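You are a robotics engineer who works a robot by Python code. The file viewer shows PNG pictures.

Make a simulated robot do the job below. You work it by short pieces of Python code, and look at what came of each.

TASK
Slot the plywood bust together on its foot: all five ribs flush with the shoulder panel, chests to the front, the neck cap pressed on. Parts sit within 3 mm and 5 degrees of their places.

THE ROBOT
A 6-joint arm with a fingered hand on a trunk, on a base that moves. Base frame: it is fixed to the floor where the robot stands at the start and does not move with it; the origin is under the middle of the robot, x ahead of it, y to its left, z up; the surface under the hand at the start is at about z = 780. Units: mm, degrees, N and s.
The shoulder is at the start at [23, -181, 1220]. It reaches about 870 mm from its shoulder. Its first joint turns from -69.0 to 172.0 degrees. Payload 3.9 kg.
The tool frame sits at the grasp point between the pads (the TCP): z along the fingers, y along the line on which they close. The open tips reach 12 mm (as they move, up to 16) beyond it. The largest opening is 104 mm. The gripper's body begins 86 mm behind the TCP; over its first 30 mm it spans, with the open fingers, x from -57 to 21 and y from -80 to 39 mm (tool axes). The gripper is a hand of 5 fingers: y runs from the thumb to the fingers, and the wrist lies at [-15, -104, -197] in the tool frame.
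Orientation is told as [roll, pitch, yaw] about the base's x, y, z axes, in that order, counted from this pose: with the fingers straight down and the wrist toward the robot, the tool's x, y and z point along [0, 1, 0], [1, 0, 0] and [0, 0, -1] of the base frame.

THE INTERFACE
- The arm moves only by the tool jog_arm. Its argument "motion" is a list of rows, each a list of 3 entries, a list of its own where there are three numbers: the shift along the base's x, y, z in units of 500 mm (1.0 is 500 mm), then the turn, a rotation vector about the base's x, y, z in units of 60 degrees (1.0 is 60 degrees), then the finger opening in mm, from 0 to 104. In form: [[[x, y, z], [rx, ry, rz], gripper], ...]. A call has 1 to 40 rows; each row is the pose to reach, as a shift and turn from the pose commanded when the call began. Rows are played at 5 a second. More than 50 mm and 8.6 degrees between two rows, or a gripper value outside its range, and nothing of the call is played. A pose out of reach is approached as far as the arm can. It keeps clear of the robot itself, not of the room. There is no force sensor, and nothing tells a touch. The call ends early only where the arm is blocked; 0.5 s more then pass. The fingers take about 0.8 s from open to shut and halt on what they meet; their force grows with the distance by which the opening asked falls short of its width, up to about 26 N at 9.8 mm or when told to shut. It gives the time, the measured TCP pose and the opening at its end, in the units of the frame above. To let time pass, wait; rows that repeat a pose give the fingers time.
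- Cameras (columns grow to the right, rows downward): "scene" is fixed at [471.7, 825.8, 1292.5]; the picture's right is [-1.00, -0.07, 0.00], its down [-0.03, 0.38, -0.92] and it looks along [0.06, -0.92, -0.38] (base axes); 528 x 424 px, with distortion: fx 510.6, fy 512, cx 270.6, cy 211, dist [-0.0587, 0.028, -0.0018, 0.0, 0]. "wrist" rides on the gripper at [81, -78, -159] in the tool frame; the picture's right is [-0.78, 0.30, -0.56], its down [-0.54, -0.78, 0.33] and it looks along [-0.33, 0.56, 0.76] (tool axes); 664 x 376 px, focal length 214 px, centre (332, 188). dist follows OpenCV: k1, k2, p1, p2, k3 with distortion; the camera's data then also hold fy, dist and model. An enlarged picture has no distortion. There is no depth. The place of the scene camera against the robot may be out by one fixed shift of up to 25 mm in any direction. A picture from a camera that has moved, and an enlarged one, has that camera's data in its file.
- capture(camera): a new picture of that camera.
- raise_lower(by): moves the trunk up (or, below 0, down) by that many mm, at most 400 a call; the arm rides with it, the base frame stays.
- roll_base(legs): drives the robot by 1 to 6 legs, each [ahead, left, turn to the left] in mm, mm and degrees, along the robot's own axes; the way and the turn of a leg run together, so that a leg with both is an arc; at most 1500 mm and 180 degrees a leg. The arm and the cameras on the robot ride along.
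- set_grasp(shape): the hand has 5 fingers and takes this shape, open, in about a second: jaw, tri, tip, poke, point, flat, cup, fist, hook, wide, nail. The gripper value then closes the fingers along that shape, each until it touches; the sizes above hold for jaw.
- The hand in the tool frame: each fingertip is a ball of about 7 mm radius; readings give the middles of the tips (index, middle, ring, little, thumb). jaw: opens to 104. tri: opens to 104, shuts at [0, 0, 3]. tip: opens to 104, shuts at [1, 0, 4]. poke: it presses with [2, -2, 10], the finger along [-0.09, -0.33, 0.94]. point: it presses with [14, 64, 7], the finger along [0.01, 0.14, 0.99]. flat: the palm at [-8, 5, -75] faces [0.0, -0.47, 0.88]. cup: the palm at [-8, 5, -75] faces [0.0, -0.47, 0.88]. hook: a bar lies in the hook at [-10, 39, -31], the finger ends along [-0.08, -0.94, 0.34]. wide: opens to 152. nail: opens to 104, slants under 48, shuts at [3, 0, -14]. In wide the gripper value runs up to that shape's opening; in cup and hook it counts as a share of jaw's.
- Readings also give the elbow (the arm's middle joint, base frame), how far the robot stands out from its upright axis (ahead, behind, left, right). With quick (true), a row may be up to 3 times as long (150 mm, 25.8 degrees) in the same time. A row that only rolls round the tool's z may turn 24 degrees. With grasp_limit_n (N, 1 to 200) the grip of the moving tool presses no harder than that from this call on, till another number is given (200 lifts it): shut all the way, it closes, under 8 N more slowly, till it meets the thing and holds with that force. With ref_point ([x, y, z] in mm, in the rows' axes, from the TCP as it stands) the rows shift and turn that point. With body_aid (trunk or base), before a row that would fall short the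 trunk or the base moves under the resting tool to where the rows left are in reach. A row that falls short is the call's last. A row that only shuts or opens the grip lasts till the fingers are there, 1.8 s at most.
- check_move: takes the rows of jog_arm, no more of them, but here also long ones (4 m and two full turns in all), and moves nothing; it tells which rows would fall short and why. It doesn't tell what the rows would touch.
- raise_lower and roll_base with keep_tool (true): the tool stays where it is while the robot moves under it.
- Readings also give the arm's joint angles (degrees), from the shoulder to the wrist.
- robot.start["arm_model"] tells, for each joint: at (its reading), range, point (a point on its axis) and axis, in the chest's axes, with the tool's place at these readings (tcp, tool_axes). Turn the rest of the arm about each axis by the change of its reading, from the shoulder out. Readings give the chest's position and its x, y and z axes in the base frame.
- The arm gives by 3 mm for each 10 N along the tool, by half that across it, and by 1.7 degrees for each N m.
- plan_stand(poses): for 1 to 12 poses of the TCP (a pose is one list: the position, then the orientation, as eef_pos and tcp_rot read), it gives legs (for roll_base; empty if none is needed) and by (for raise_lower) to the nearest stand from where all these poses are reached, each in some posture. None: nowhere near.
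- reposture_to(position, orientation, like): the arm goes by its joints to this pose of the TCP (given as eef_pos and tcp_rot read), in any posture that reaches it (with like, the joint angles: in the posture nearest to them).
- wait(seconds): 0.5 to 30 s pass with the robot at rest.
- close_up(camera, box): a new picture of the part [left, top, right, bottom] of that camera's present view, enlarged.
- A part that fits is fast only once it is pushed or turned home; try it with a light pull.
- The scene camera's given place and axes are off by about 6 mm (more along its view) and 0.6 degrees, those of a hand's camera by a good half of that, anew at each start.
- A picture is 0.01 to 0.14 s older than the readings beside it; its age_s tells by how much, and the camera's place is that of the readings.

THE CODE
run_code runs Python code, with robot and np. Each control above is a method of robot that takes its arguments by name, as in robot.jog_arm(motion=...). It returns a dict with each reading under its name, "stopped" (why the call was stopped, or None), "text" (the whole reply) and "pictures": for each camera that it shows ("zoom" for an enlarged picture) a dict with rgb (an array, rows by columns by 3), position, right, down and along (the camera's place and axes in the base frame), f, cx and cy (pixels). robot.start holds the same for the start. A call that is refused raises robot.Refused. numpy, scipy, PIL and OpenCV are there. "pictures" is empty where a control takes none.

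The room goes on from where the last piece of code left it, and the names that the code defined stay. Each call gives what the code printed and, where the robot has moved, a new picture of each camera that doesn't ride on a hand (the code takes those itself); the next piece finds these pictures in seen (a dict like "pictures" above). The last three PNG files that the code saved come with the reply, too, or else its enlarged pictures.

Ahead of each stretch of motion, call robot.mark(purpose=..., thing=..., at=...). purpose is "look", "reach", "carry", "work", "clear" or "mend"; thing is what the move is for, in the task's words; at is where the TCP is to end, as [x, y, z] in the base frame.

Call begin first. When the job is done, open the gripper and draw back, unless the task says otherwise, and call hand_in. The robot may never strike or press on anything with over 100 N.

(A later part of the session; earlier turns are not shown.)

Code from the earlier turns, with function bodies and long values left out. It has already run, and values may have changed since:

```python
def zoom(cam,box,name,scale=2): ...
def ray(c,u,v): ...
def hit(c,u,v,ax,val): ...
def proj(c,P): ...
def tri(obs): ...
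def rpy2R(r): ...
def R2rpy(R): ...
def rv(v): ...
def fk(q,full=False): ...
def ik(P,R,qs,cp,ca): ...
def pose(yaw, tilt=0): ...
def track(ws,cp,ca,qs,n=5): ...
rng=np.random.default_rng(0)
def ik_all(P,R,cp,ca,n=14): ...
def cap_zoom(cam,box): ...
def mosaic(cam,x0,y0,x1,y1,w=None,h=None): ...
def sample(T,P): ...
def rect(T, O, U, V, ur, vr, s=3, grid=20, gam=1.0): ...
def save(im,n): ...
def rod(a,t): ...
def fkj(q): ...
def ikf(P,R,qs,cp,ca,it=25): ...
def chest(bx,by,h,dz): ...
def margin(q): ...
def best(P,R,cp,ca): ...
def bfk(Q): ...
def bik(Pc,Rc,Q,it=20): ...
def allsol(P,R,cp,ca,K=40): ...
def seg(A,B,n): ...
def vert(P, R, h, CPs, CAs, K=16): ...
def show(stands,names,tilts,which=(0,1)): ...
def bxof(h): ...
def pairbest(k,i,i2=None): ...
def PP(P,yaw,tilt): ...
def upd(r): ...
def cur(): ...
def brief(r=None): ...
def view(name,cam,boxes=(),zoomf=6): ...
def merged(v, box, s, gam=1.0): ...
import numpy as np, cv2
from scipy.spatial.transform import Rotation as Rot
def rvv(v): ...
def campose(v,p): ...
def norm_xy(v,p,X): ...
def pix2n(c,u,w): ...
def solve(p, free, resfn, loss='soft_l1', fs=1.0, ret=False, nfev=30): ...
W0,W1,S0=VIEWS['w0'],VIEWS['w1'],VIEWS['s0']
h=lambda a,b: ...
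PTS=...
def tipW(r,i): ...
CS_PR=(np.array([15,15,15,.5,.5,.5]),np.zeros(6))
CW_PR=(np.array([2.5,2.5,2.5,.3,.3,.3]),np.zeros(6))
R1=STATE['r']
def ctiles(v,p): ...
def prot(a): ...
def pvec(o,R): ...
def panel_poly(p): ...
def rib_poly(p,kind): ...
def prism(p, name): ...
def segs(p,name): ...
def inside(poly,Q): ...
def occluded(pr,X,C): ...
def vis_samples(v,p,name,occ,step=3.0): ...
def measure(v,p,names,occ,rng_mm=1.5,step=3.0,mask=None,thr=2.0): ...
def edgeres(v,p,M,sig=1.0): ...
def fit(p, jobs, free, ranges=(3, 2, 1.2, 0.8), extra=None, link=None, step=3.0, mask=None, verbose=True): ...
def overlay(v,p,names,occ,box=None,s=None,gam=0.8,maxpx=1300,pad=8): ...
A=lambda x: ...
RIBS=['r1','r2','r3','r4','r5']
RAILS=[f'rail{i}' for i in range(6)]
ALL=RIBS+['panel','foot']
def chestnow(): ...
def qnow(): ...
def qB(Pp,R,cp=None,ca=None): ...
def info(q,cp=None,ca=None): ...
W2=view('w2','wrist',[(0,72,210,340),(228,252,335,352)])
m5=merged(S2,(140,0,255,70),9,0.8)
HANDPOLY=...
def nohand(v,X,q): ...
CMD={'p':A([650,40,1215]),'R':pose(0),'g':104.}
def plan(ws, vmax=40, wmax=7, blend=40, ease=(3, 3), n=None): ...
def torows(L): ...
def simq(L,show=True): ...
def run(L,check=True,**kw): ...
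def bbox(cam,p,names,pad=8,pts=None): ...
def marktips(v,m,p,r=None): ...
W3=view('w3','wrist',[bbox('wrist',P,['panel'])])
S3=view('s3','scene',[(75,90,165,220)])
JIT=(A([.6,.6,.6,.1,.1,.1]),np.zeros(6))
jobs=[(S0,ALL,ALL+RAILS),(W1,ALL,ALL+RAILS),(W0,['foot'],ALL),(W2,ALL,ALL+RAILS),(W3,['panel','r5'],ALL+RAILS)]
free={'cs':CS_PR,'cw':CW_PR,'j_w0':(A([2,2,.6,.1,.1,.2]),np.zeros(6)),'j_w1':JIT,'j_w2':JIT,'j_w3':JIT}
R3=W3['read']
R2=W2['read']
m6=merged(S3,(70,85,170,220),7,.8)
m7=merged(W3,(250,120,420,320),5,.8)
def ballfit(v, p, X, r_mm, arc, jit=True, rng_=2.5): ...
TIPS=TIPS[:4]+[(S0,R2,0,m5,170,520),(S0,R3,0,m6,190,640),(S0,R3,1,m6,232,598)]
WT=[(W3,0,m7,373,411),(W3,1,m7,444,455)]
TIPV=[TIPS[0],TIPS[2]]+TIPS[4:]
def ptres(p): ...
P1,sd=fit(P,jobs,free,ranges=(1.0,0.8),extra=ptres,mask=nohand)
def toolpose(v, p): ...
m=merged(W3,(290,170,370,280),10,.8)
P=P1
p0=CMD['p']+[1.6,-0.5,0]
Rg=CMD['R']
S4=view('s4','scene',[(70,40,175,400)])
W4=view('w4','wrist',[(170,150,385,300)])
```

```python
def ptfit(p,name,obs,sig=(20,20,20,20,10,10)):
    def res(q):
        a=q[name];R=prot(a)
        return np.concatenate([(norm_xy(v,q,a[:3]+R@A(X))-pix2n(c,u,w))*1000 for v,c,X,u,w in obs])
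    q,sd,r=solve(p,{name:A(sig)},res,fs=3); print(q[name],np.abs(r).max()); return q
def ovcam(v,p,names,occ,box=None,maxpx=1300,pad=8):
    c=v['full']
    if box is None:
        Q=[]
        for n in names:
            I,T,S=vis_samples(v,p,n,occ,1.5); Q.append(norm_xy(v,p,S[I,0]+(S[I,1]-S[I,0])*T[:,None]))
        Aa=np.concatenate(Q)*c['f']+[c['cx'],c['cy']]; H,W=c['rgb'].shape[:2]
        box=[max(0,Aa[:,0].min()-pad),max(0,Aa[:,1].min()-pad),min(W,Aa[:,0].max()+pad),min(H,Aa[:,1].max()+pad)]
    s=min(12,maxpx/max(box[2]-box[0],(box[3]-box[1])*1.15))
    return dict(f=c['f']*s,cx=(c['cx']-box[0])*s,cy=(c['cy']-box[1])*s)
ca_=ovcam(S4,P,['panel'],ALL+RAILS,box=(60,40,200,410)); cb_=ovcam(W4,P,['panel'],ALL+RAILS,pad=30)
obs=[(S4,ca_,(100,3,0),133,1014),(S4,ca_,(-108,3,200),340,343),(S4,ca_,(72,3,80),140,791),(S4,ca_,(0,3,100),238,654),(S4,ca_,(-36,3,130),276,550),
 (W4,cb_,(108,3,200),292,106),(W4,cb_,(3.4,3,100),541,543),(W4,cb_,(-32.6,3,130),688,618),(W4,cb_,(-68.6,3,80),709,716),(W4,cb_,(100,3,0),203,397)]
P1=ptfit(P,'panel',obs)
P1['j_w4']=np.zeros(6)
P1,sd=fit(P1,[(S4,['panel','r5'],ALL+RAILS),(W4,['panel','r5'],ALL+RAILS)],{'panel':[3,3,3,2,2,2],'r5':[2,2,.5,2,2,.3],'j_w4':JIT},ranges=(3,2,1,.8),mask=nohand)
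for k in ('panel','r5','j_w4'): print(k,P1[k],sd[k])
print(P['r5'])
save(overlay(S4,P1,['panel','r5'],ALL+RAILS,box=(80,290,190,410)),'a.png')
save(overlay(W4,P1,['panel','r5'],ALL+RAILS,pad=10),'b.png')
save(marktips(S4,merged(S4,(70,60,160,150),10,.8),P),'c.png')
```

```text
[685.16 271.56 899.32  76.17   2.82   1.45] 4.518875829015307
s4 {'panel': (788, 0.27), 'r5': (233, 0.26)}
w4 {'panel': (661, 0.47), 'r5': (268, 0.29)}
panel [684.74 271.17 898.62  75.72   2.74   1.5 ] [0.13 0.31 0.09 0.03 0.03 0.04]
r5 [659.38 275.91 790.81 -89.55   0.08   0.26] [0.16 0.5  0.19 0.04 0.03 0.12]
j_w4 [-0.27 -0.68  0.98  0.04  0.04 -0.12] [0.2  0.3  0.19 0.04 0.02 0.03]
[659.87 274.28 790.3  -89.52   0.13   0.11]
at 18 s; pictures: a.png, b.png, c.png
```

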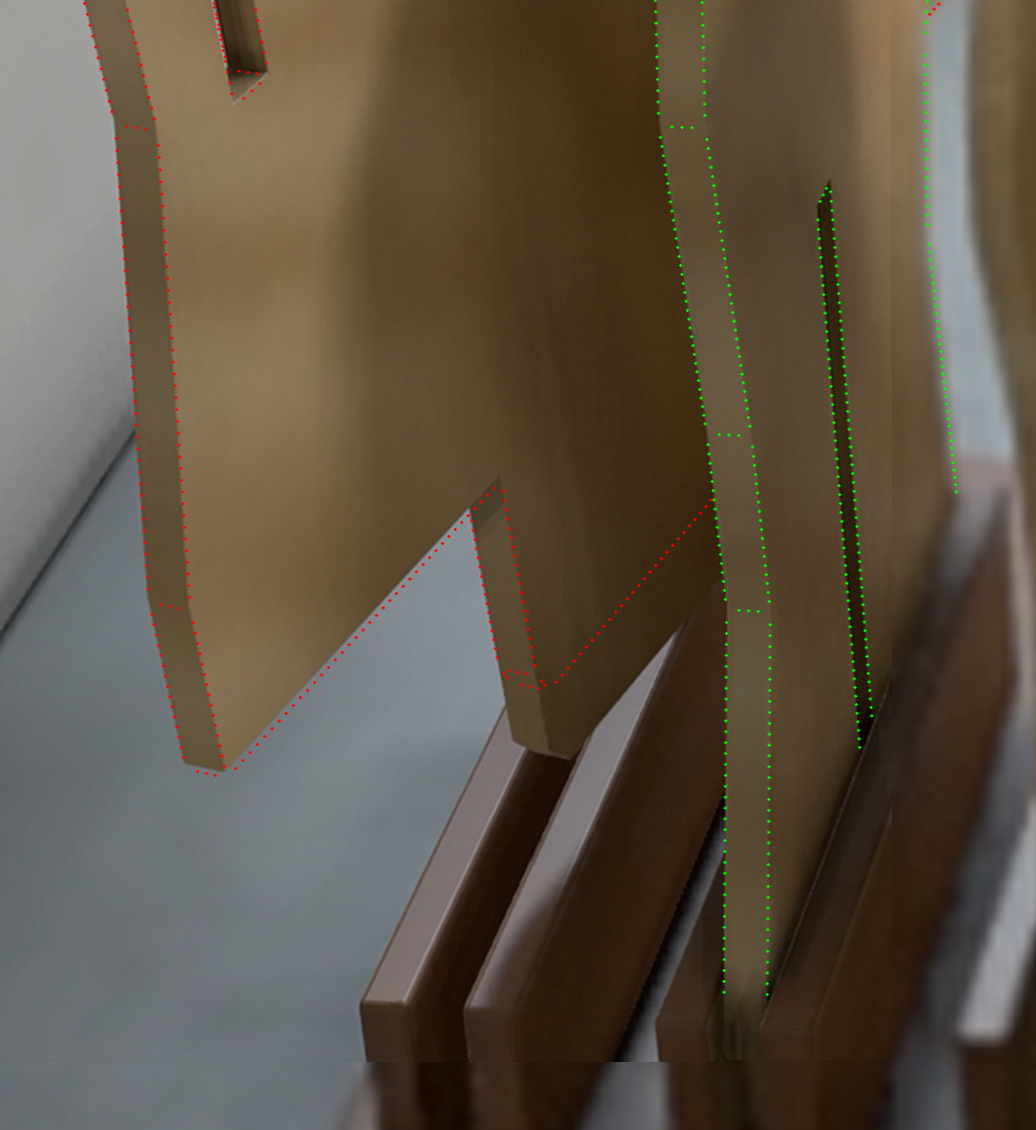

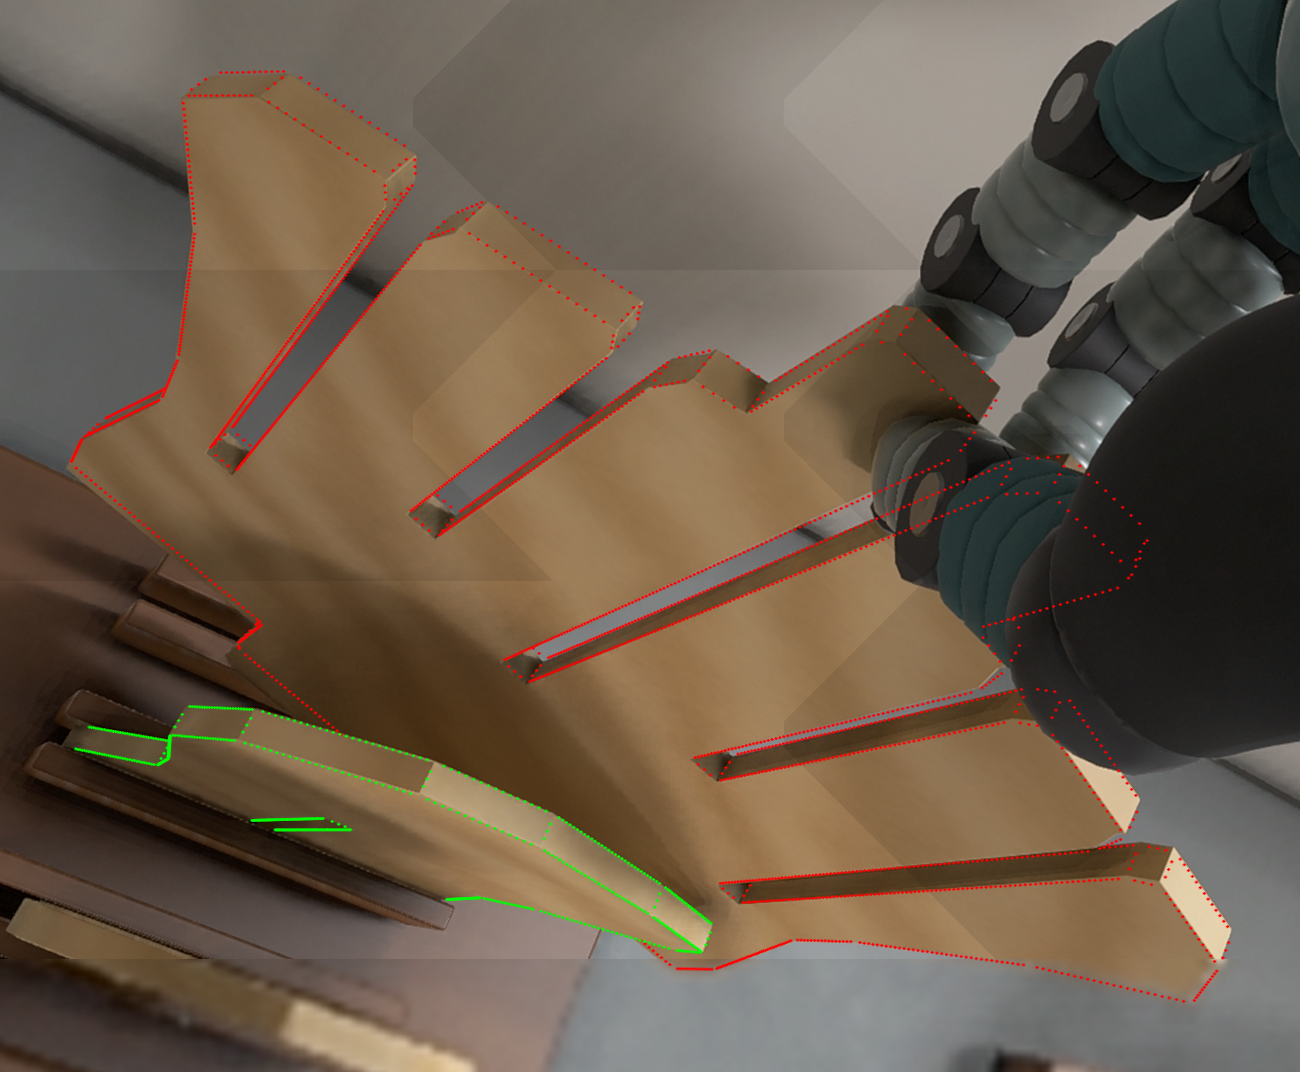

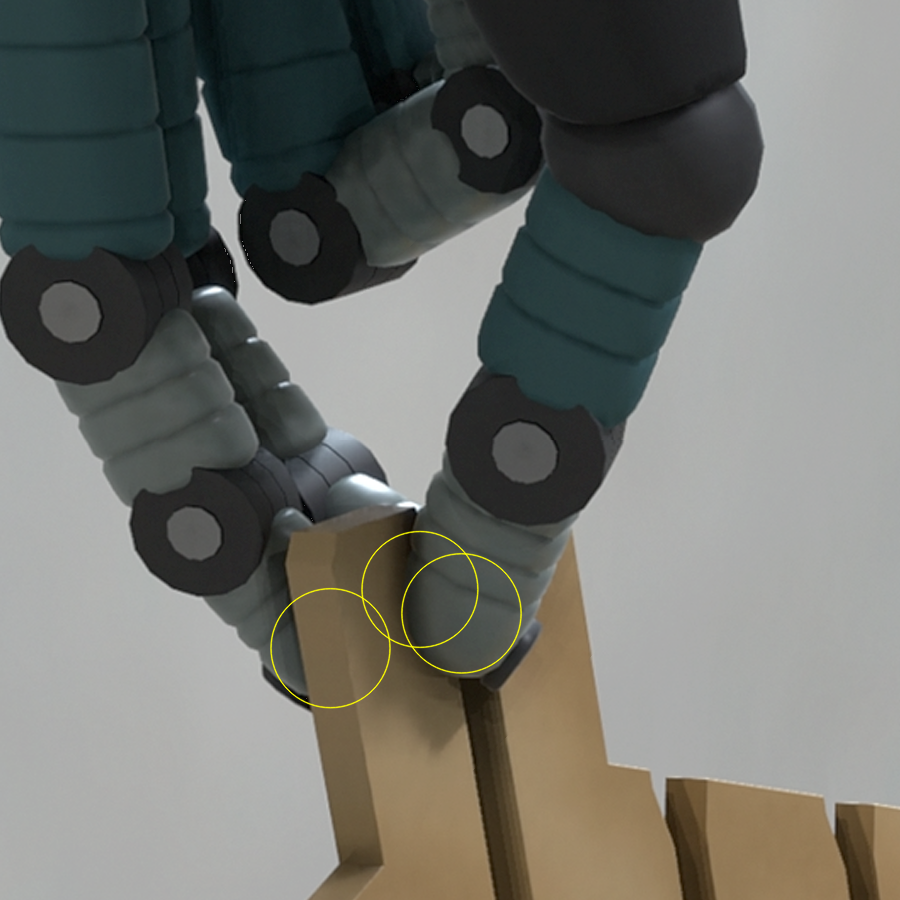

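```python
P=P1; P['ten']=A([40,50,2,4])
P,sd=fit(P,[(S4,['panel'],ALL+RAILS),(W4,['panel'],ALL+RAILS)],{'ten':[1,3,1,2]},ranges=(2,1),mask=nohand); print(P['ten'])
HOLD={}
def sethold(name,p=None):
    a=(p or P)[name]; HOLD.update(name=name,o=CMD['R'].T@(a[:3]-CMD['p']),R=CMD['R'].T@prot(a))
def toolfor(a):
    a=A(a); R=prot(a)@HOLD['R'].T; return a[:3]-R@HOLD['o'],R
def predict(): return pvec(CMD['p']+CMD['R']@HOLD['o'],CMD['R']@HOLD['R'])
sethold('panel')
F=P['foot']
ws=[(*toolfor(a),0) for a in ([702,262,906,90.5,0,0],[702,85,906,90.5,0,0],[F[0],F[1],F[2]+50+12,F[3],0,0])]
L=plan(ws,vmax=32,wmax=5,blend=40,ease=(3,4)); simq(L)
for l in L: print(pvec(l[0]+l[1]@HOLD['o'],l[1]@HOLD['R']))
```

```text
s4 {'panel': (813, 0.27)}
w4 {'panel': (673, 0.49)}
[40.09 48.9   3.07  3.82]
rows 19 err 27.8 margin 0 sv 0 dq 22 end [ 80.  38.  24.  38. -82. -52.]
[686.19 270.27 899.2   76.94   2.53   1.35]
[689.07 268.56 900.37  79.39   2.1    1.06]
[693.37 266.18 902.17  83.04   1.44   0.67]
[699.03 263.21 904.65  87.91   0.51   0.21]
[702.   237.78 906.    90.5    0.     0.  ]
[702.   205.97 906.    90.5    0.     0.  ]
[702.   174.16 906.    90.5    0.     0.  ]
[702.   142.35 906.    90.5    0.     0.  ]
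[702.   110.54 906.    90.5    0.     0.  ]
[698.77  79.   905.13  90.75   0.     0.  ]
[687.96  49.22 902.22  91.6    0.     0.  ]
[676.39  19.71 899.1   92.5    0.     0.  ]
[664.82  -9.79 895.98  93.41   0.     0.  ]
[653.25 -39.29 892.87  94.31   0.     0.  ]
[641.68 -68.8  889.75  95.22   0.     0.  ]
[632.42 -92.4  887.26  95.94   0.     0.  ]
[ 625.48 -110.1   885.39   96.49    0.      0.  ]
[ 620.85 -121.9   884.14   96.85    0.      0.  ]
[ 618.54 -127.8   883.51   97.03    0.      0.  ]
at 18 s; pictures: none, as the robot has not moved
```

```python
L=plan([(CMD['p']+[8,-30,6],CMD['R'],0),(CMD['p']+[8,-205,6],CMD['R'],0)],vmax=32,blend=30)
run(L,grasp_limit_n=12)
P['panel']=predict()
S5=view('s5','scene',[bbox('scene',P,['panel'],14)])
W5=view('w5','wrist',[(170,150,385,310)]); W5['hp']='grip'
save(overlay(S5,P,['panel'],ALL+RAILS,pad=20),'a.png')
save(overlay(W5,P,['panel'],ALL+RAILS,pad=30),'b.png')
```

```text
rows 10 err 0.0 margin 19 sv 35 dq 3 end [ 77.  15.  35.   9. -75.  -7.]
t 20.9 stopped None pos [707.8, 70.1, 1173.4] rot [0.0, 0.1, 0.3] gap 3.4 q [75.8, 14.6, 0.0, 37.3, 8.0, -76.6, -6.6] base [-34.3, 383.9, 6.2] chest [-61.5, 376.4, 1334.4]
meas-cmd [-1.4  1.   1.4] [-0.   0.1 -0.2] tips [[8.2, 5.3, 1.0], [-9.6, 5.8, 3.0], [-0.8, -3.8, 1.4]]
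at 21 s; pictures: scene, a.png, b.png
```

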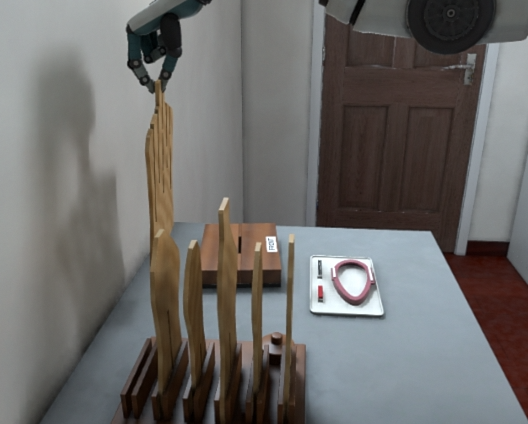

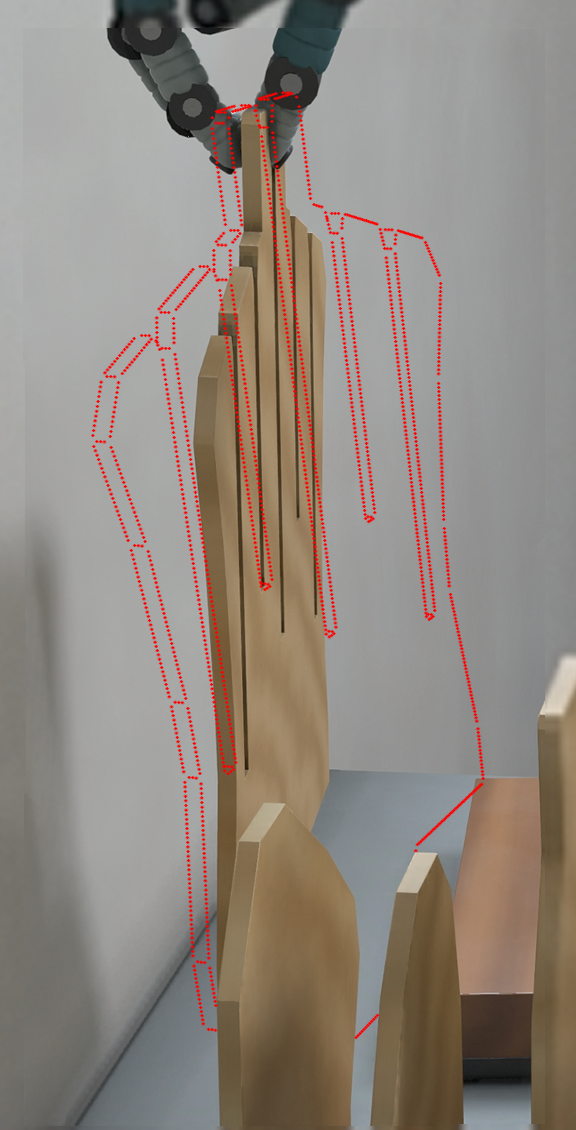

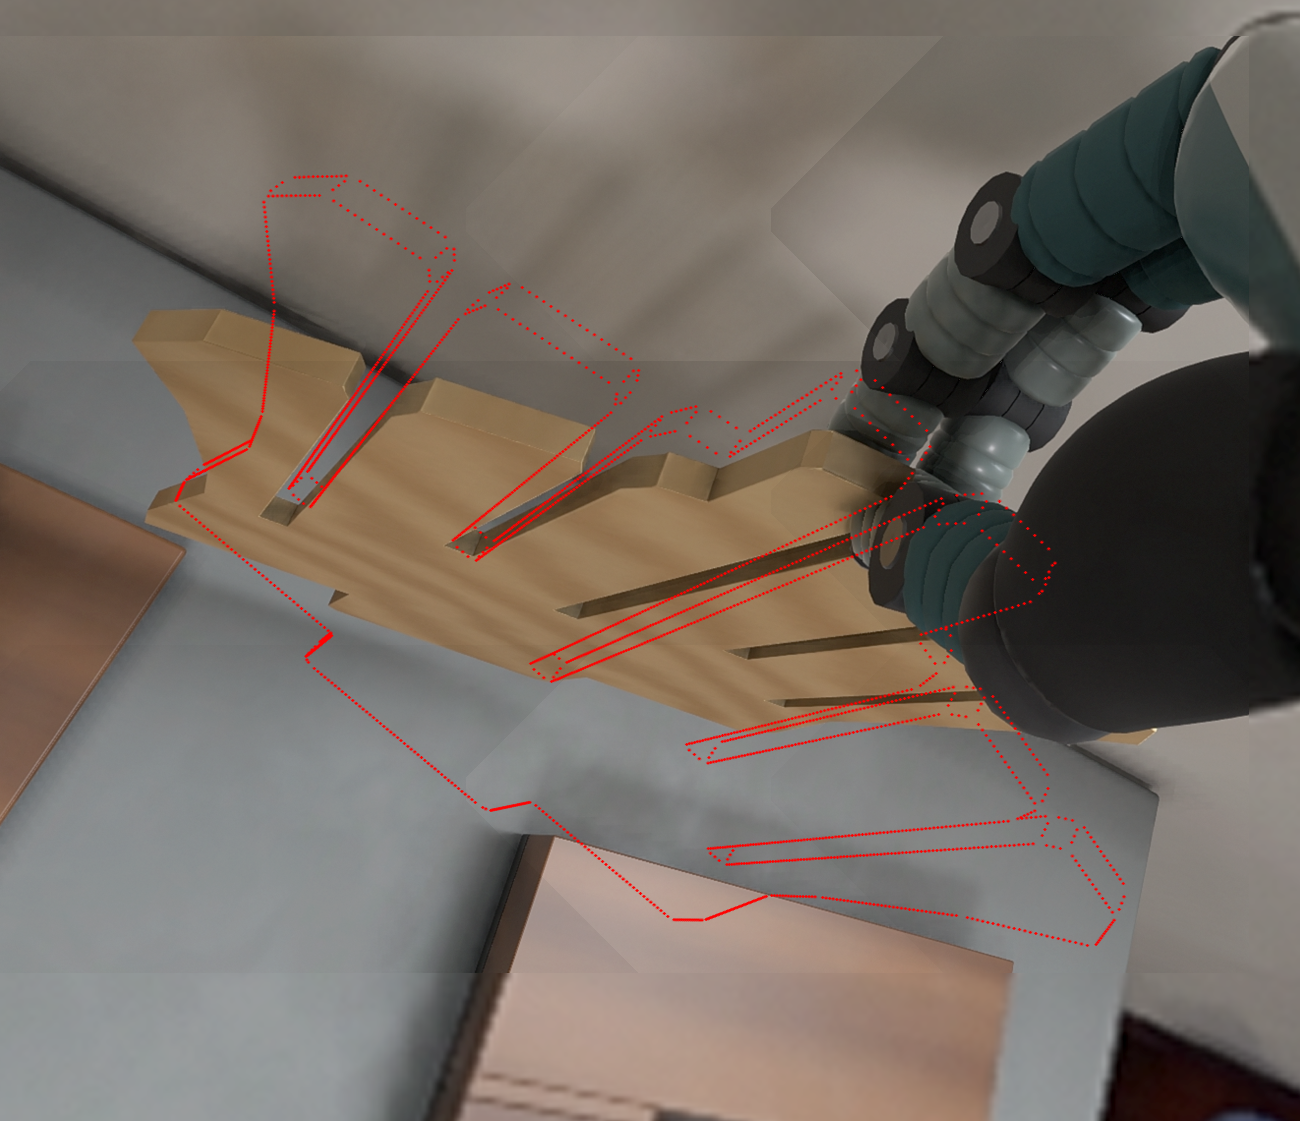

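```python
from scipy.optimize import minimize
def edgemap(v):
    if 'em' in v: return v['em']
    # distance to the nearest edge, on a common pinhole grid at 3x
    c=v['full']; s=3; H,W=c['rgb'].shape[:2]; f=c['f']*s; E=np.zeros((H*s+60,W*s+60),np.uint8); cx,cy=c['cx']*s+30,c['cy']*s+30
    for t in v['tiles']:
        g=cv2.GaussianBlur((255*(t['rgb']/255.)**0.7).astype(np.uint8),(0,0),1.2)
        e=cv2.Canny(g,14,30,L2gradient=True); y,x=np.nonzero(e)
        X=((x+.5-t['cx'])/t['f']*f+cx).astype(int); Y=((y+.5-t['cy'])/t['f']*f+cy).astype(int)
        k=(X>=0)&(Y>=0)&(X<E.shape[1])&(Y<E.shape[0]); E[Y[k],X[k]]=1
    v['em']=(cv2.distanceTransform(1-E,cv2.DIST_L2,3),f,cx,cy); return v['em']
def coarse(p,name,jobs,pivot,span=(20,5,5),dt=(2,2,3),mask=None,n=4000):
    a0=p[name].copy(); R0_=prot(a0); pivot=A(pivot); data=[]
    for v,occ in jobs:
        I,T,S=vis_samples(v,p,name,occ,4.0); X=S[I,0]+(S[I,1]-S[I,0])*T[:,None]
        if mask is not None: X=X[mask(v,X,norm_xy(v,p,X))]
        data.append((campose(v,p),edgemap(v),(X-pivot)@R0_))
    def cost(x,cap):
        R=R0_@rvv([x[1],x[2],x[0]]); c=0
        for (C,Rm),(D,f,cx,cy),Xl in data:
            q=(Xl@R.T+pivot+x[3:]-C)@Rm; u=np.clip((q[:,0]/q[:,2]*f+cx).astype(int),0,D.shape[1]-1); w=np.clip((q[:,1]/q[:,2]*f+cy).astype(int),0,D.shape[0]-1)
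            c+=np.minimum(D[w,u],cap).mean()/cap
        return c
    sp=np.r_[span,dt]; Xs=rng.uniform(-1,1,(n,6))*sp; Xs[0]=0
    sg=sp*0.25
    for cap in (10,8,6,4,3,2.5,2.5):
        cs=np.array([cost(x,cap) for x in Xs]); o=np.argsort(cs)[:25]; B=Xs[o]
        Xs=np.vstack([B,np.repeat(B,40,0)+rng.normal(size=(1000,6))*sg*rng.uniform(0.1,1,(1000,1))]); sg=sg*0.65
    x=B[0]; R=R0_@rvv([x[1],x[2],x[0]]); q=dict(p); q[name]=pvec(pivot+x[3:]+R@(R0_.T@(a0[:3]-pivot)),R)
    print('coarse',x,round(cs[o[0]],3)); return q
P1=coarse(P,'panel',[(S5,ALL+RAILS),(W5,ALL+RAILS)],cur()[0],span=(22,6,4),dt=(4,3,3),mask=nohand)
P1['j_w5']=np.zeros(6)
P1,sd=fit(P1,[(S5,['panel'],ALL+RAILS),(W5,['panel','foot'],ALL+RAILS)],{'panel':[3,3,3,2,2,2],'j_w5':JIT},ranges=(3,2,1,.8),mask=nohand)
for k in ('panel','j_w5'): print(k,P1[k],sd[k])
save(np.hstack([cv2.resize(x,None,fx=800/x.shape[0],fy=800/x.shape[0],interpolation=cv2.INTER_AREA) for x in (overlay(S5,P1,['panel'],ALL+RAILS,pad=10),overlay(W5,P1,['panel'],ALL+RAILS,pad=10))]),'a.png')
```

```text
coarse [19.85 -5.98 -1.14 -0.94 -1.45 -3.94] 0.633
s5 {'panel': (760, 0.21)}
w5 {'panel': (582, 0.2), 'foot': (117, 0.35)}
panel [720.83  68.49 903.94  96.03  -3.16   0.51] [0.07 0.18 0.1  0.01 0.01 0.04]
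j_w5 [ 0.36  0.01  0.93  0.04 -0.16  0.02] [0.16 0.41 0.21 0.04 0.02 0.02]
at 21 s; pictures: a.png
```

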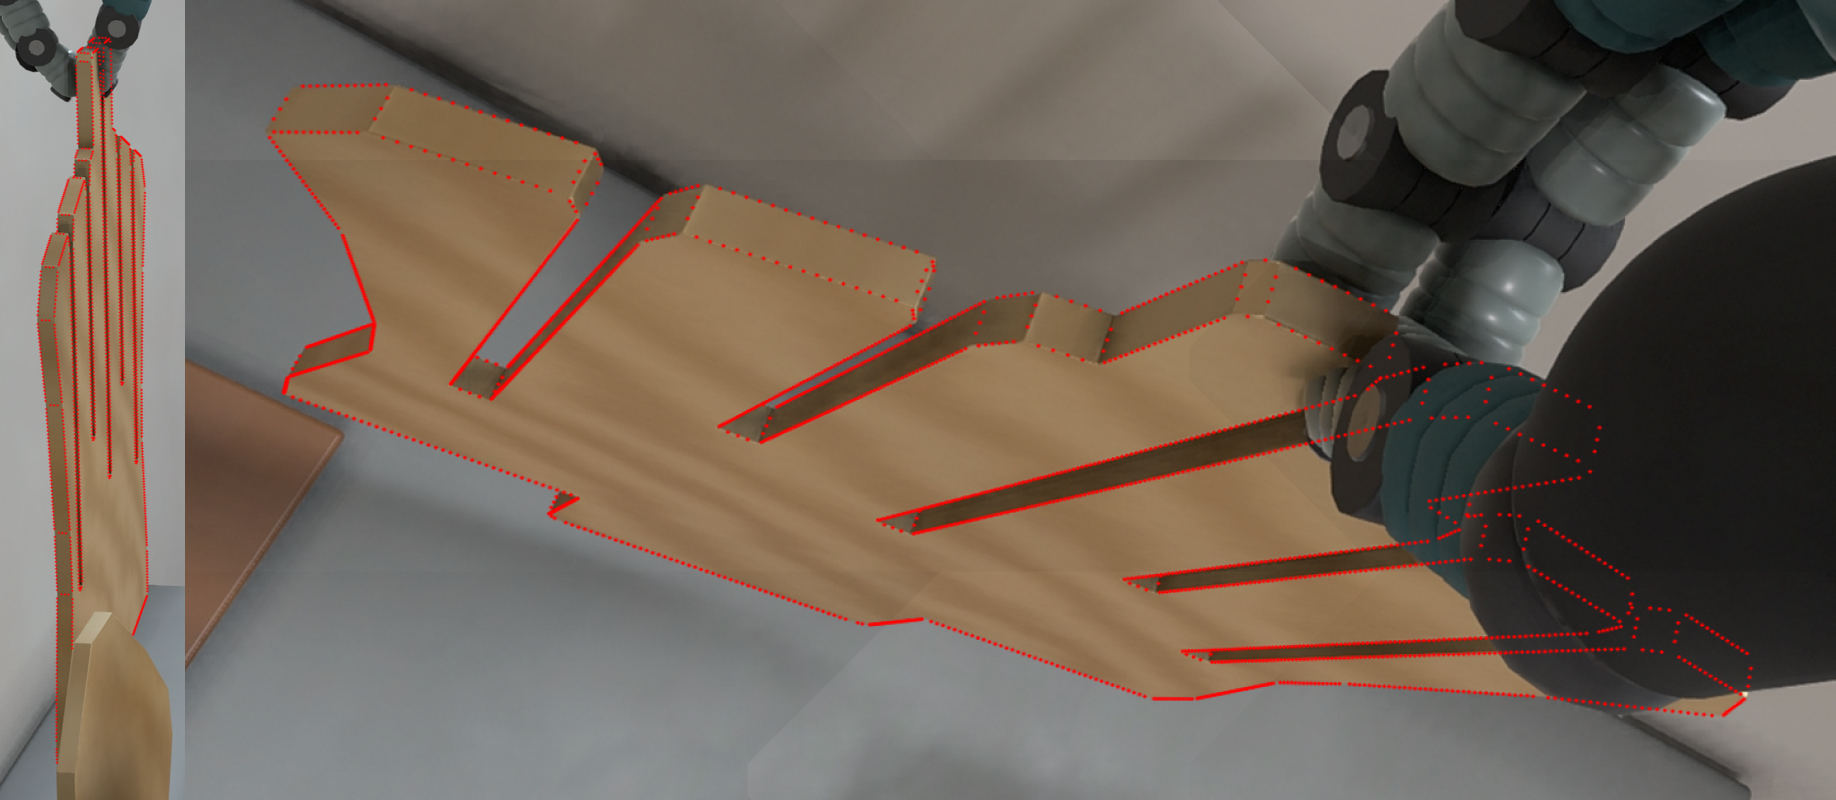

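```python
P=P1; sethold('panel'); F=P['foot']
L=plan([(*toolfor([625,-112,895,F[3],0,0]),0),(*toolfor([F[0],F[1],F[2]+49+8,F[3],0,0]),0)],vmax=30,wmax=4,blend=25,ease=(3,4))
run(L)
P['panel']=predict()
def look(tag,names,held,occ=None,span=(6,3,3),dt=(3,3,3),extra_free=None,sbox=None,wbox=None):
    global P
    occ=occ or ALL+RAILS
    Sv=view('s'+tag,'scene',sbox or [bbox('scene',P,names,8)]); Wv=view('w'+tag,'wrist',wbox or [bbox('wrist',P,names,8)]); Wv['hp']='grip'
    return Sv,Wv
S6,W6=look('6',['panel','foot'],'panel')
def relfoot(p,name,pt=(0,0,0)):
    F=p['foot'];RF=prot(F);a=p[name]; return pvec(RF.T@(a[:3]+prot(a)@A(pt)-F[:3]),RF.T@prot(a))
def both(Sv,Wv,p,names,fn='a.png',h=900,occ=None,sb=None,wb=None):
    occ=occ or ALL+RAILS
    save(np.hstack([cv2.resize(x,None,fx=h/x.shape[0],fy=h/x.shape[0],interpolation=cv2.INTER_AREA) for x in (overlay(Sv,p,names,occ,box=sb,pad=6),overlay(Wv,p,names,occ,box=wb,pad=6))]),fn)
P1=coarse(P,'panel',[(S6,ALL+RAILS),(W6,ALL+RAILS)],cur()[0],span=(6,3,3),dt=(3,3,3),mask=nohand,n=1500)
P1['j_w6']=np.zeros(6)
P1,sd=fit(P1,[(S6,['panel','foot'],ALL+RAILS),(W6,['panel','foot'],ALL+RAILS)],{'panel':[3,3,3,2,2,2],'j_w6':(A([1,1,1,.15,.15,.15]),np.zeros(6))},ranges=(3,2,1,.8),mask=nohand)
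for k in ('panel','j_w6'): print(k,P1[k],sd[k])
print('tenon tip in foot frame',relfoot(P1,'panel',(0,0,-49)))
both(S6,W6,P1,['panel','foot'])
```

```text
rows 11 err 0.0 margin 27 sv 18 dq 3 end [ 77.  35.  29.  24. -78. -27.]
t 24.4 stopped None pos [622.4, -128.1, 1148.9] rot [0.3, 3.1, 1.3] gap 2.9 q [74.5, 35.1, 0.0, 33.5, 23.9, -79.4, -24.7] base [-34.3, 383.9, 6.2] chest [-61.6, 375.2, 1335.2]
meas-cmd [ 0.53 -0.13  2.09] [ 0.1  -0.09 -0.22] tips [[8.2, 5.3, 1.0], [-9.6, 5.8, 3.0], [0.9, -4.0, 1.1]]
coarse [-1.54 -0.94 -0.34  0.97  2.55 -0.86] 0.26
s6 {'panel': (856, 0.38), 'foot': (289, 0.42)}
w6 {'panel': (589, 0.24), 'foot': (208, 0.26)}
panel [ 624.64 -124.9   877.58   95.49   -0.91   -0.23] [0.04 0.12 0.17 0.02 0.01 0.07]
j_w6 [ 0.98 -1.18 -0.67 -0.05 -0.02 -0.04] [0.12 0.59 0.19 0.07 0.02 0.03]
tenon tip in foot frame [ 2.32 -7.2   7.06 -1.54 -0.84 -0.12]
at 24 s; pictures: scene, a.png
```

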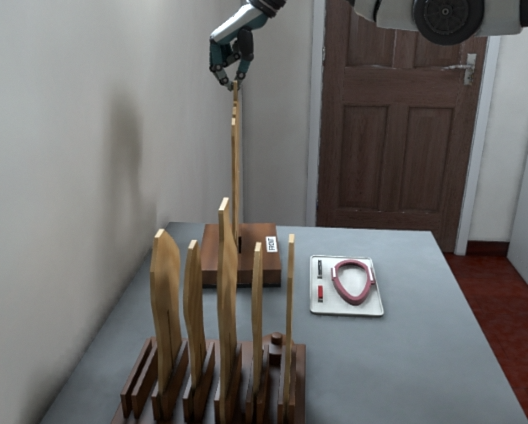

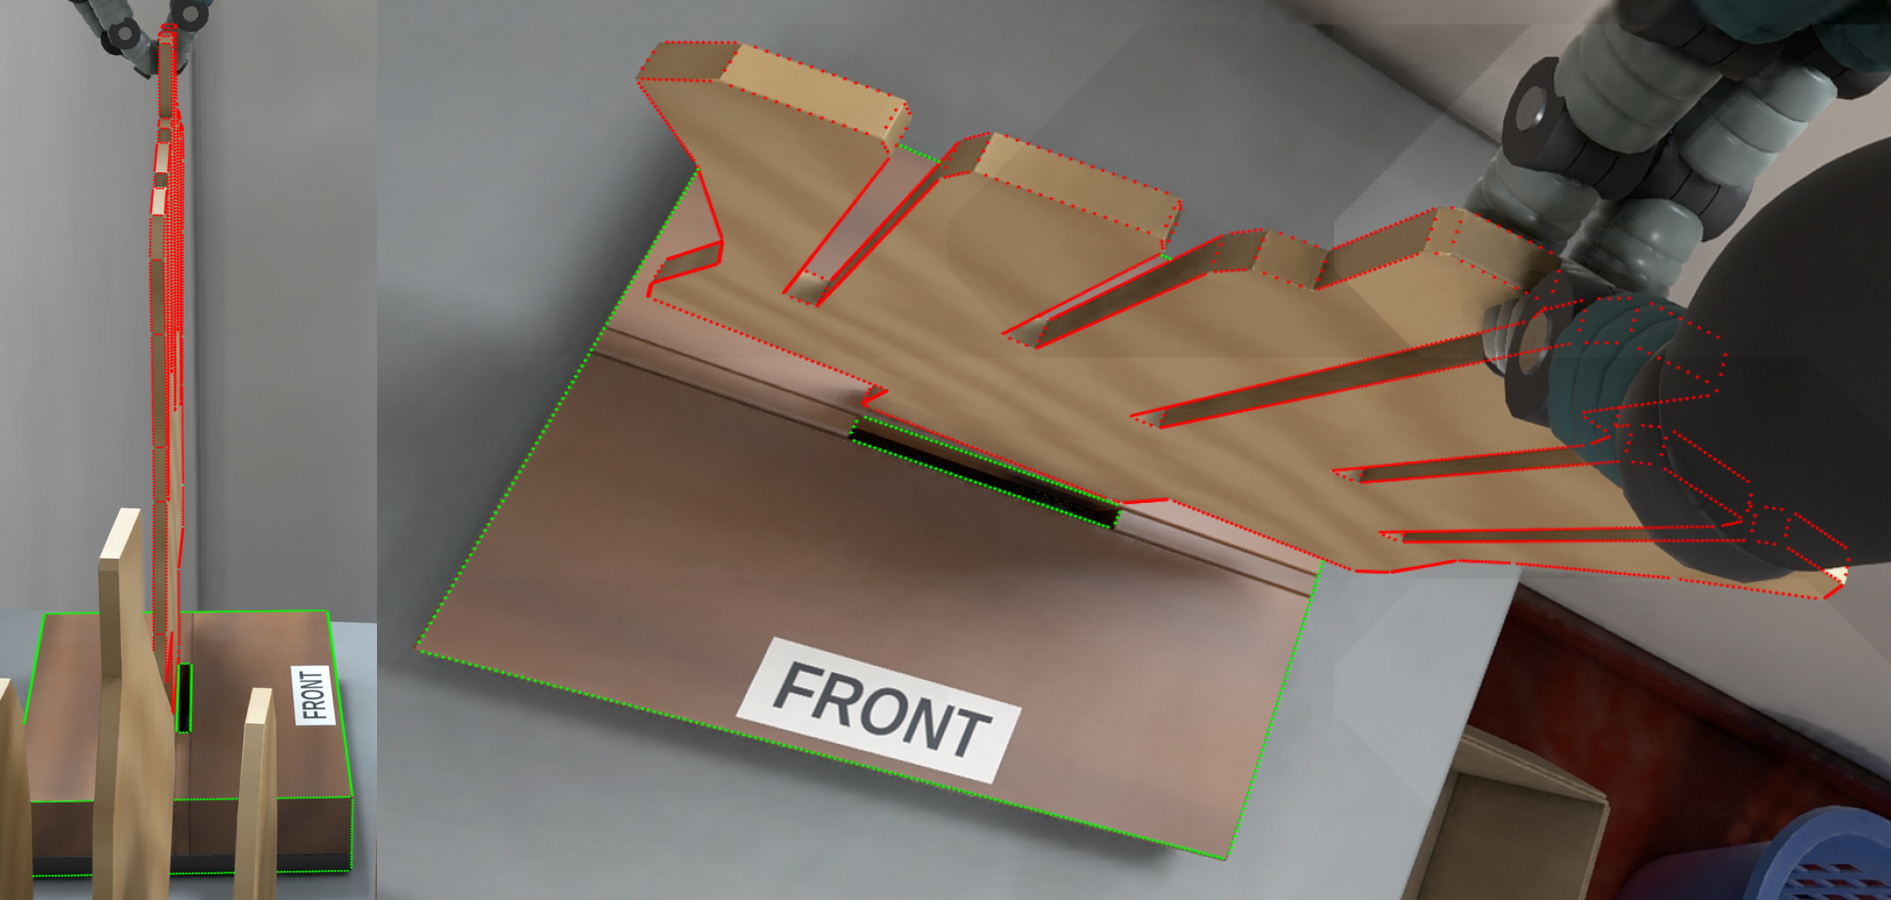

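```python
P=P1; sethold('panel'); F=P['foot']
a=A([F[0],F[1],F[2]+49+3.5,F[3],0.25,0])   # a little extra lean: the hanging panel follows only in part
RF=prot(F); a[:3]-=RF[:,1]*0.0
tp,tR=toolfor(a)
# keep the grip point over the mortise
g=HOLD['R'].T@(-HOLD['o']); tp=A([F[0],F[1],F[2]+52.5])+RF@g
print(tp-CMD['p'],np.degrees(Rot.from_matrix(tR@CMD['R'].T).as_rotvec()))
run(plan([(tp,tR,0)],n=4,ease=(1,2)))
P['panel']=A([F[0],F[1],F[2]+52.5,F[3],0,0])
S7,W7=look('7',['panel','foot'],'panel')
P1=coarse(P,'panel',[(S7,ALL+RAILS),(W7,ALL+RAILS)],cur()[0],span=(3,2,2),dt=(2,2,2),mask=nohand,n=1500)
P1['j_w7']=np.zeros(6); JW=(A([1,1,1,.15,.15,.15]),np.zeros(6))
P1,sd=fit(P1,[(S7,['panel','foot'],ALL+RAILS),(W7,['panel','foot'],ALL+RAILS)],{'panel':[3,3,3,2,2,2],'j_w7':JW},ranges=(2,1,.8),mask=nohand)
for k in ('panel','j_w7'): print(k,P1[k],sd[k])
print('tenon tip in foot frame',relfoot(P1,'panel',(0,0,-49)))
sb=(226,222,256,262)
save(np.hstack([merged(S7,sb,20,.7)['rgb'],overlay(S7,P1,['panel','foot'],ALL+RAILS,box=sb,s=20,gam=.7)]),'a.png')
wb=bbox('wrist',P1,[],6,pts=[F[:3]+RF@[u,0,w] for u in (-45,45) for w in (0,40)])
save(np.vstack([merged(W7,wb,14,.7)['rgb'],overlay(W7,P1,['panel','foot'],ALL+RAILS,box=wb,s=14,gam=.7)]),'b.png')
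save(merged(S4,(122,340,152,376),24,.6)['rgb'],'c.png')
```

```text
[-2.19 -1.93 -3.55] [-0.36  1.13  1.54]
rows 4 err 0.0 margin 20 sv 9 dq 5 end [ 80.  35.  22.  22. -76. -30.]
t 25.5 stopped None pos [619.9, -130.6, 1142.9] rot [-0.1, 4.6, 2.9] gap 2.7 q [78.7, 34.6, 0.0, 25.9, 21.9, -77.6, -28.5] base [-34.3, 383.9, 6.2] chest [-61.5, 375.2, 1335.3]
meas-cmd [ 0.22 -0.7  -0.36] [-0.01  0.26 -0.14] tips [[8.3, 6.2, 3.5], [-9.6, 5.8, 3.0], [0.7, -3.6, 0.5]]
coarse [-1.67 -0.32  0.06 -1.78 -0.24  0.53] 0.398
s7 {'panel': (700, 0.62), 'foot': (250, 0.39)}
w7 {'panel': (590, 0.28), 'foot': (105, 0.33)}
panel [ 617.66 -128.63  873.51   95.15   -0.05   -0.01] [0.05 0.12 0.18 0.02 0.02 0.08]
j_w7 [ 1.57 -0.38  0.24  0.    0.29 -0.21] [0.14 0.62 0.21 0.07 0.02 0.04]
tenon tip in foot frame [-0.7   0.92  3.   -1.88  0.02  0.1 ]
at 26 s; pictures: scene, a.png, b.png, c.png
```

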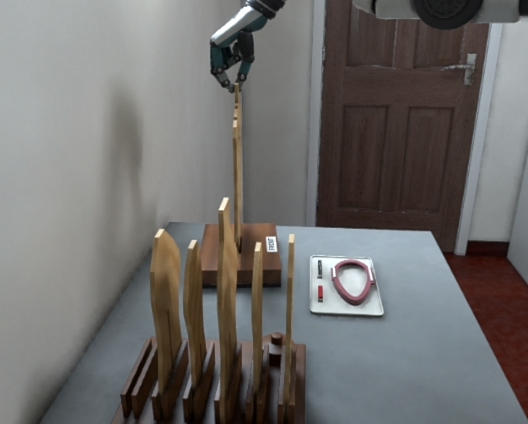

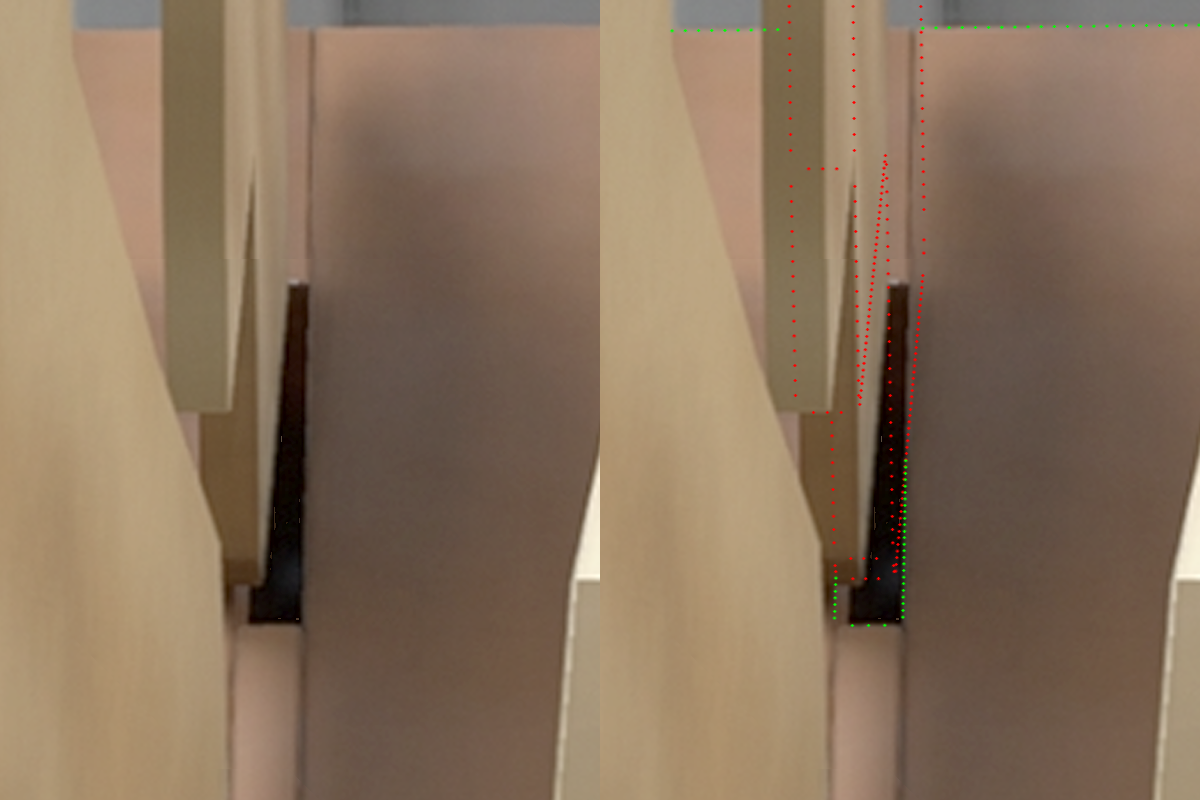

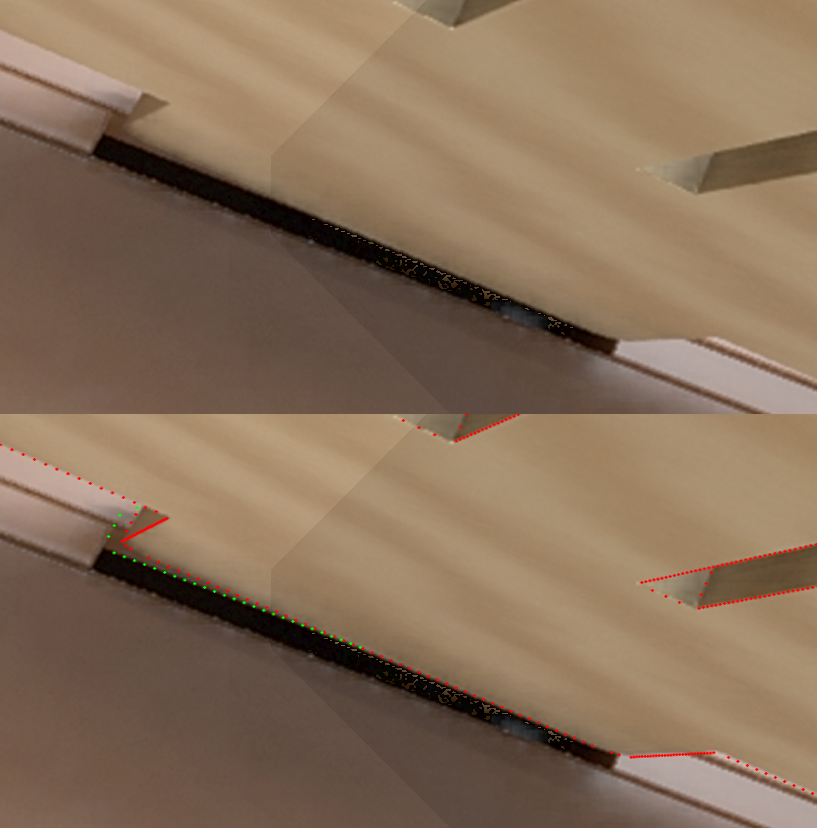

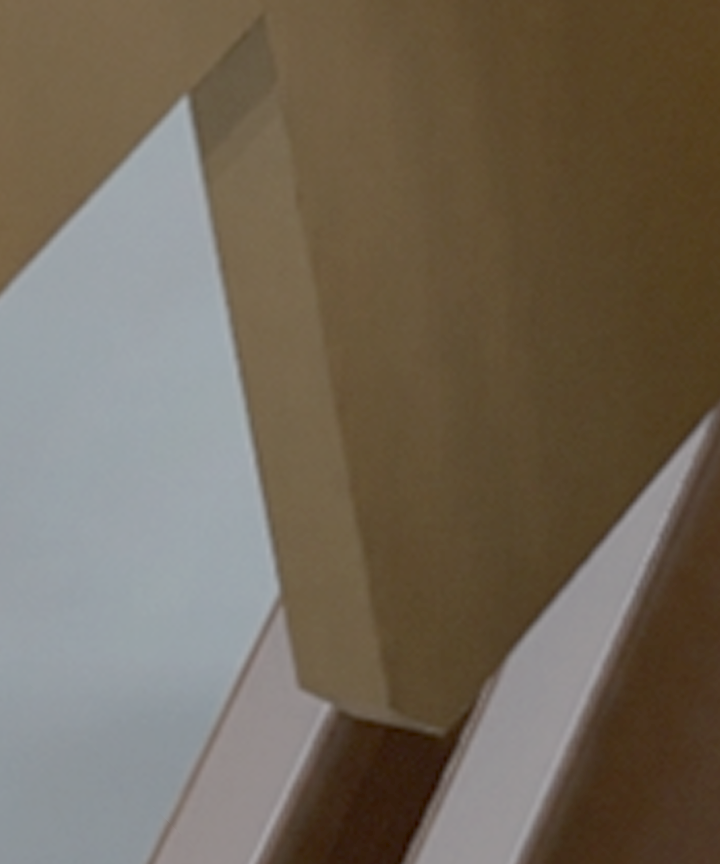

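```python
def fitheld(p,Sv,Wv,held,fixed,span=(4,2,2),dt=(3,3,3),occ=None,pivot=None,quiet=False):
    occ=occ or ALL+RAILS; jn='j_'+Wv['name']; p=dict(p); p[jn]=np.zeros(6)
    pivot=cur()[0] if pivot is None else pivot
    # 1: held part in the wrist picture alone, 2: wrist pose from the fixed parts, 3: all together
    p=coarse(p,held,[(Wv,occ)],pivot,span=span,dt=dt,mask=nohand,n=2500)
    p,_=fit(p,[(Wv,[held],occ)],{held:[3,3,3,2,2,2]},ranges=(2,1),mask=nohand,verbose=False)
    C0,Rm0=campose(Wv,p); a=p[held]; oc=Rm0.T@(a[:3]-C0); Rc=Rm0.T@prot(a)
    p,_=fit(p,[(Wv,fixed,occ)],{jn:JW},ranges=(5,3,2,1),mask=nohand,verbose=False)
    C1,Rm1=campose(Wv,p); p[held]=pvec(C1+Rm1@oc,Rm1@Rc)
    if not quiet: print('wrist only',relfoot(p,held),p[jn])
    p,sd=fit(p,[(Sv,[held]+fixed,occ),(Wv,[held]+fixed,occ)],{held:[2,2,2,1,1,1],jn:JW},ranges=(1.5,1,.7),mask=nohand)
    if not quiet: print('both      ',relfoot(p,held),p[jn],'sd',sd[held])
    return p
P1=fitheld(P,S7,W7,'panel',['foot'])
print('tenon tip in foot frame',relfoot(P1,'panel',(0,0,-49)))
def tenonpics(Sv,Wv,p):
    sb=(226,222,256,262)
    a=np.hstack([merged(Sv,sb,16,.7)['rgb'],overlay(Sv,p,['panel','foot'],ALL+RAILS,box=sb,s=16,gam=.7)])
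    wb=bbox('wrist',p,[],6,pts=[F[:3]+RF@[u,0,w] for u in (-45,45) for w in (0,40)])
    b=np.vstack([merged(Wv,wb,14,.7)['rgb'],overlay(Wv,p,['panel','foot'],ALL+RAILS,box=wb,s=14,gam=.7)])
    save(np.hstack([a,cv2.resize(b,None,fx=640/b.shape[0],fy=640/b.shape[0],interpolation=cv2.INTER_AREA)[:640]]),'a.png')
tenonpics(S7,W7,P1)
```

```text
coarse [-1.56 -0.4   0.07 -1.93 -0.19  0.7 ] 0.079
wrist only [-0.59 -2.05 51.89 -1.72 -0.42  0.11] [ 0.89 -0.28 -0.31  0.02 -0.16 -0.06]
s7 {'panel': (861, 0.44), 'foot': (266, 0.37)}
w7 {'panel': (588, 0.25), 'foot': (177, 0.23)}
both       [-0.6  -2.25 51.99 -1.65 -0.42  0.11] [ 1.17 -0.41 -0.26  0.04 -0.13 -0.04] sd [0.04 0.12 0.16 0.02 0.01 0.07]
tenon tip in foot frame [-0.7  -2.61  3.   -1.65 -0.42  0.11]
at 26 s; pictures: a.png
```

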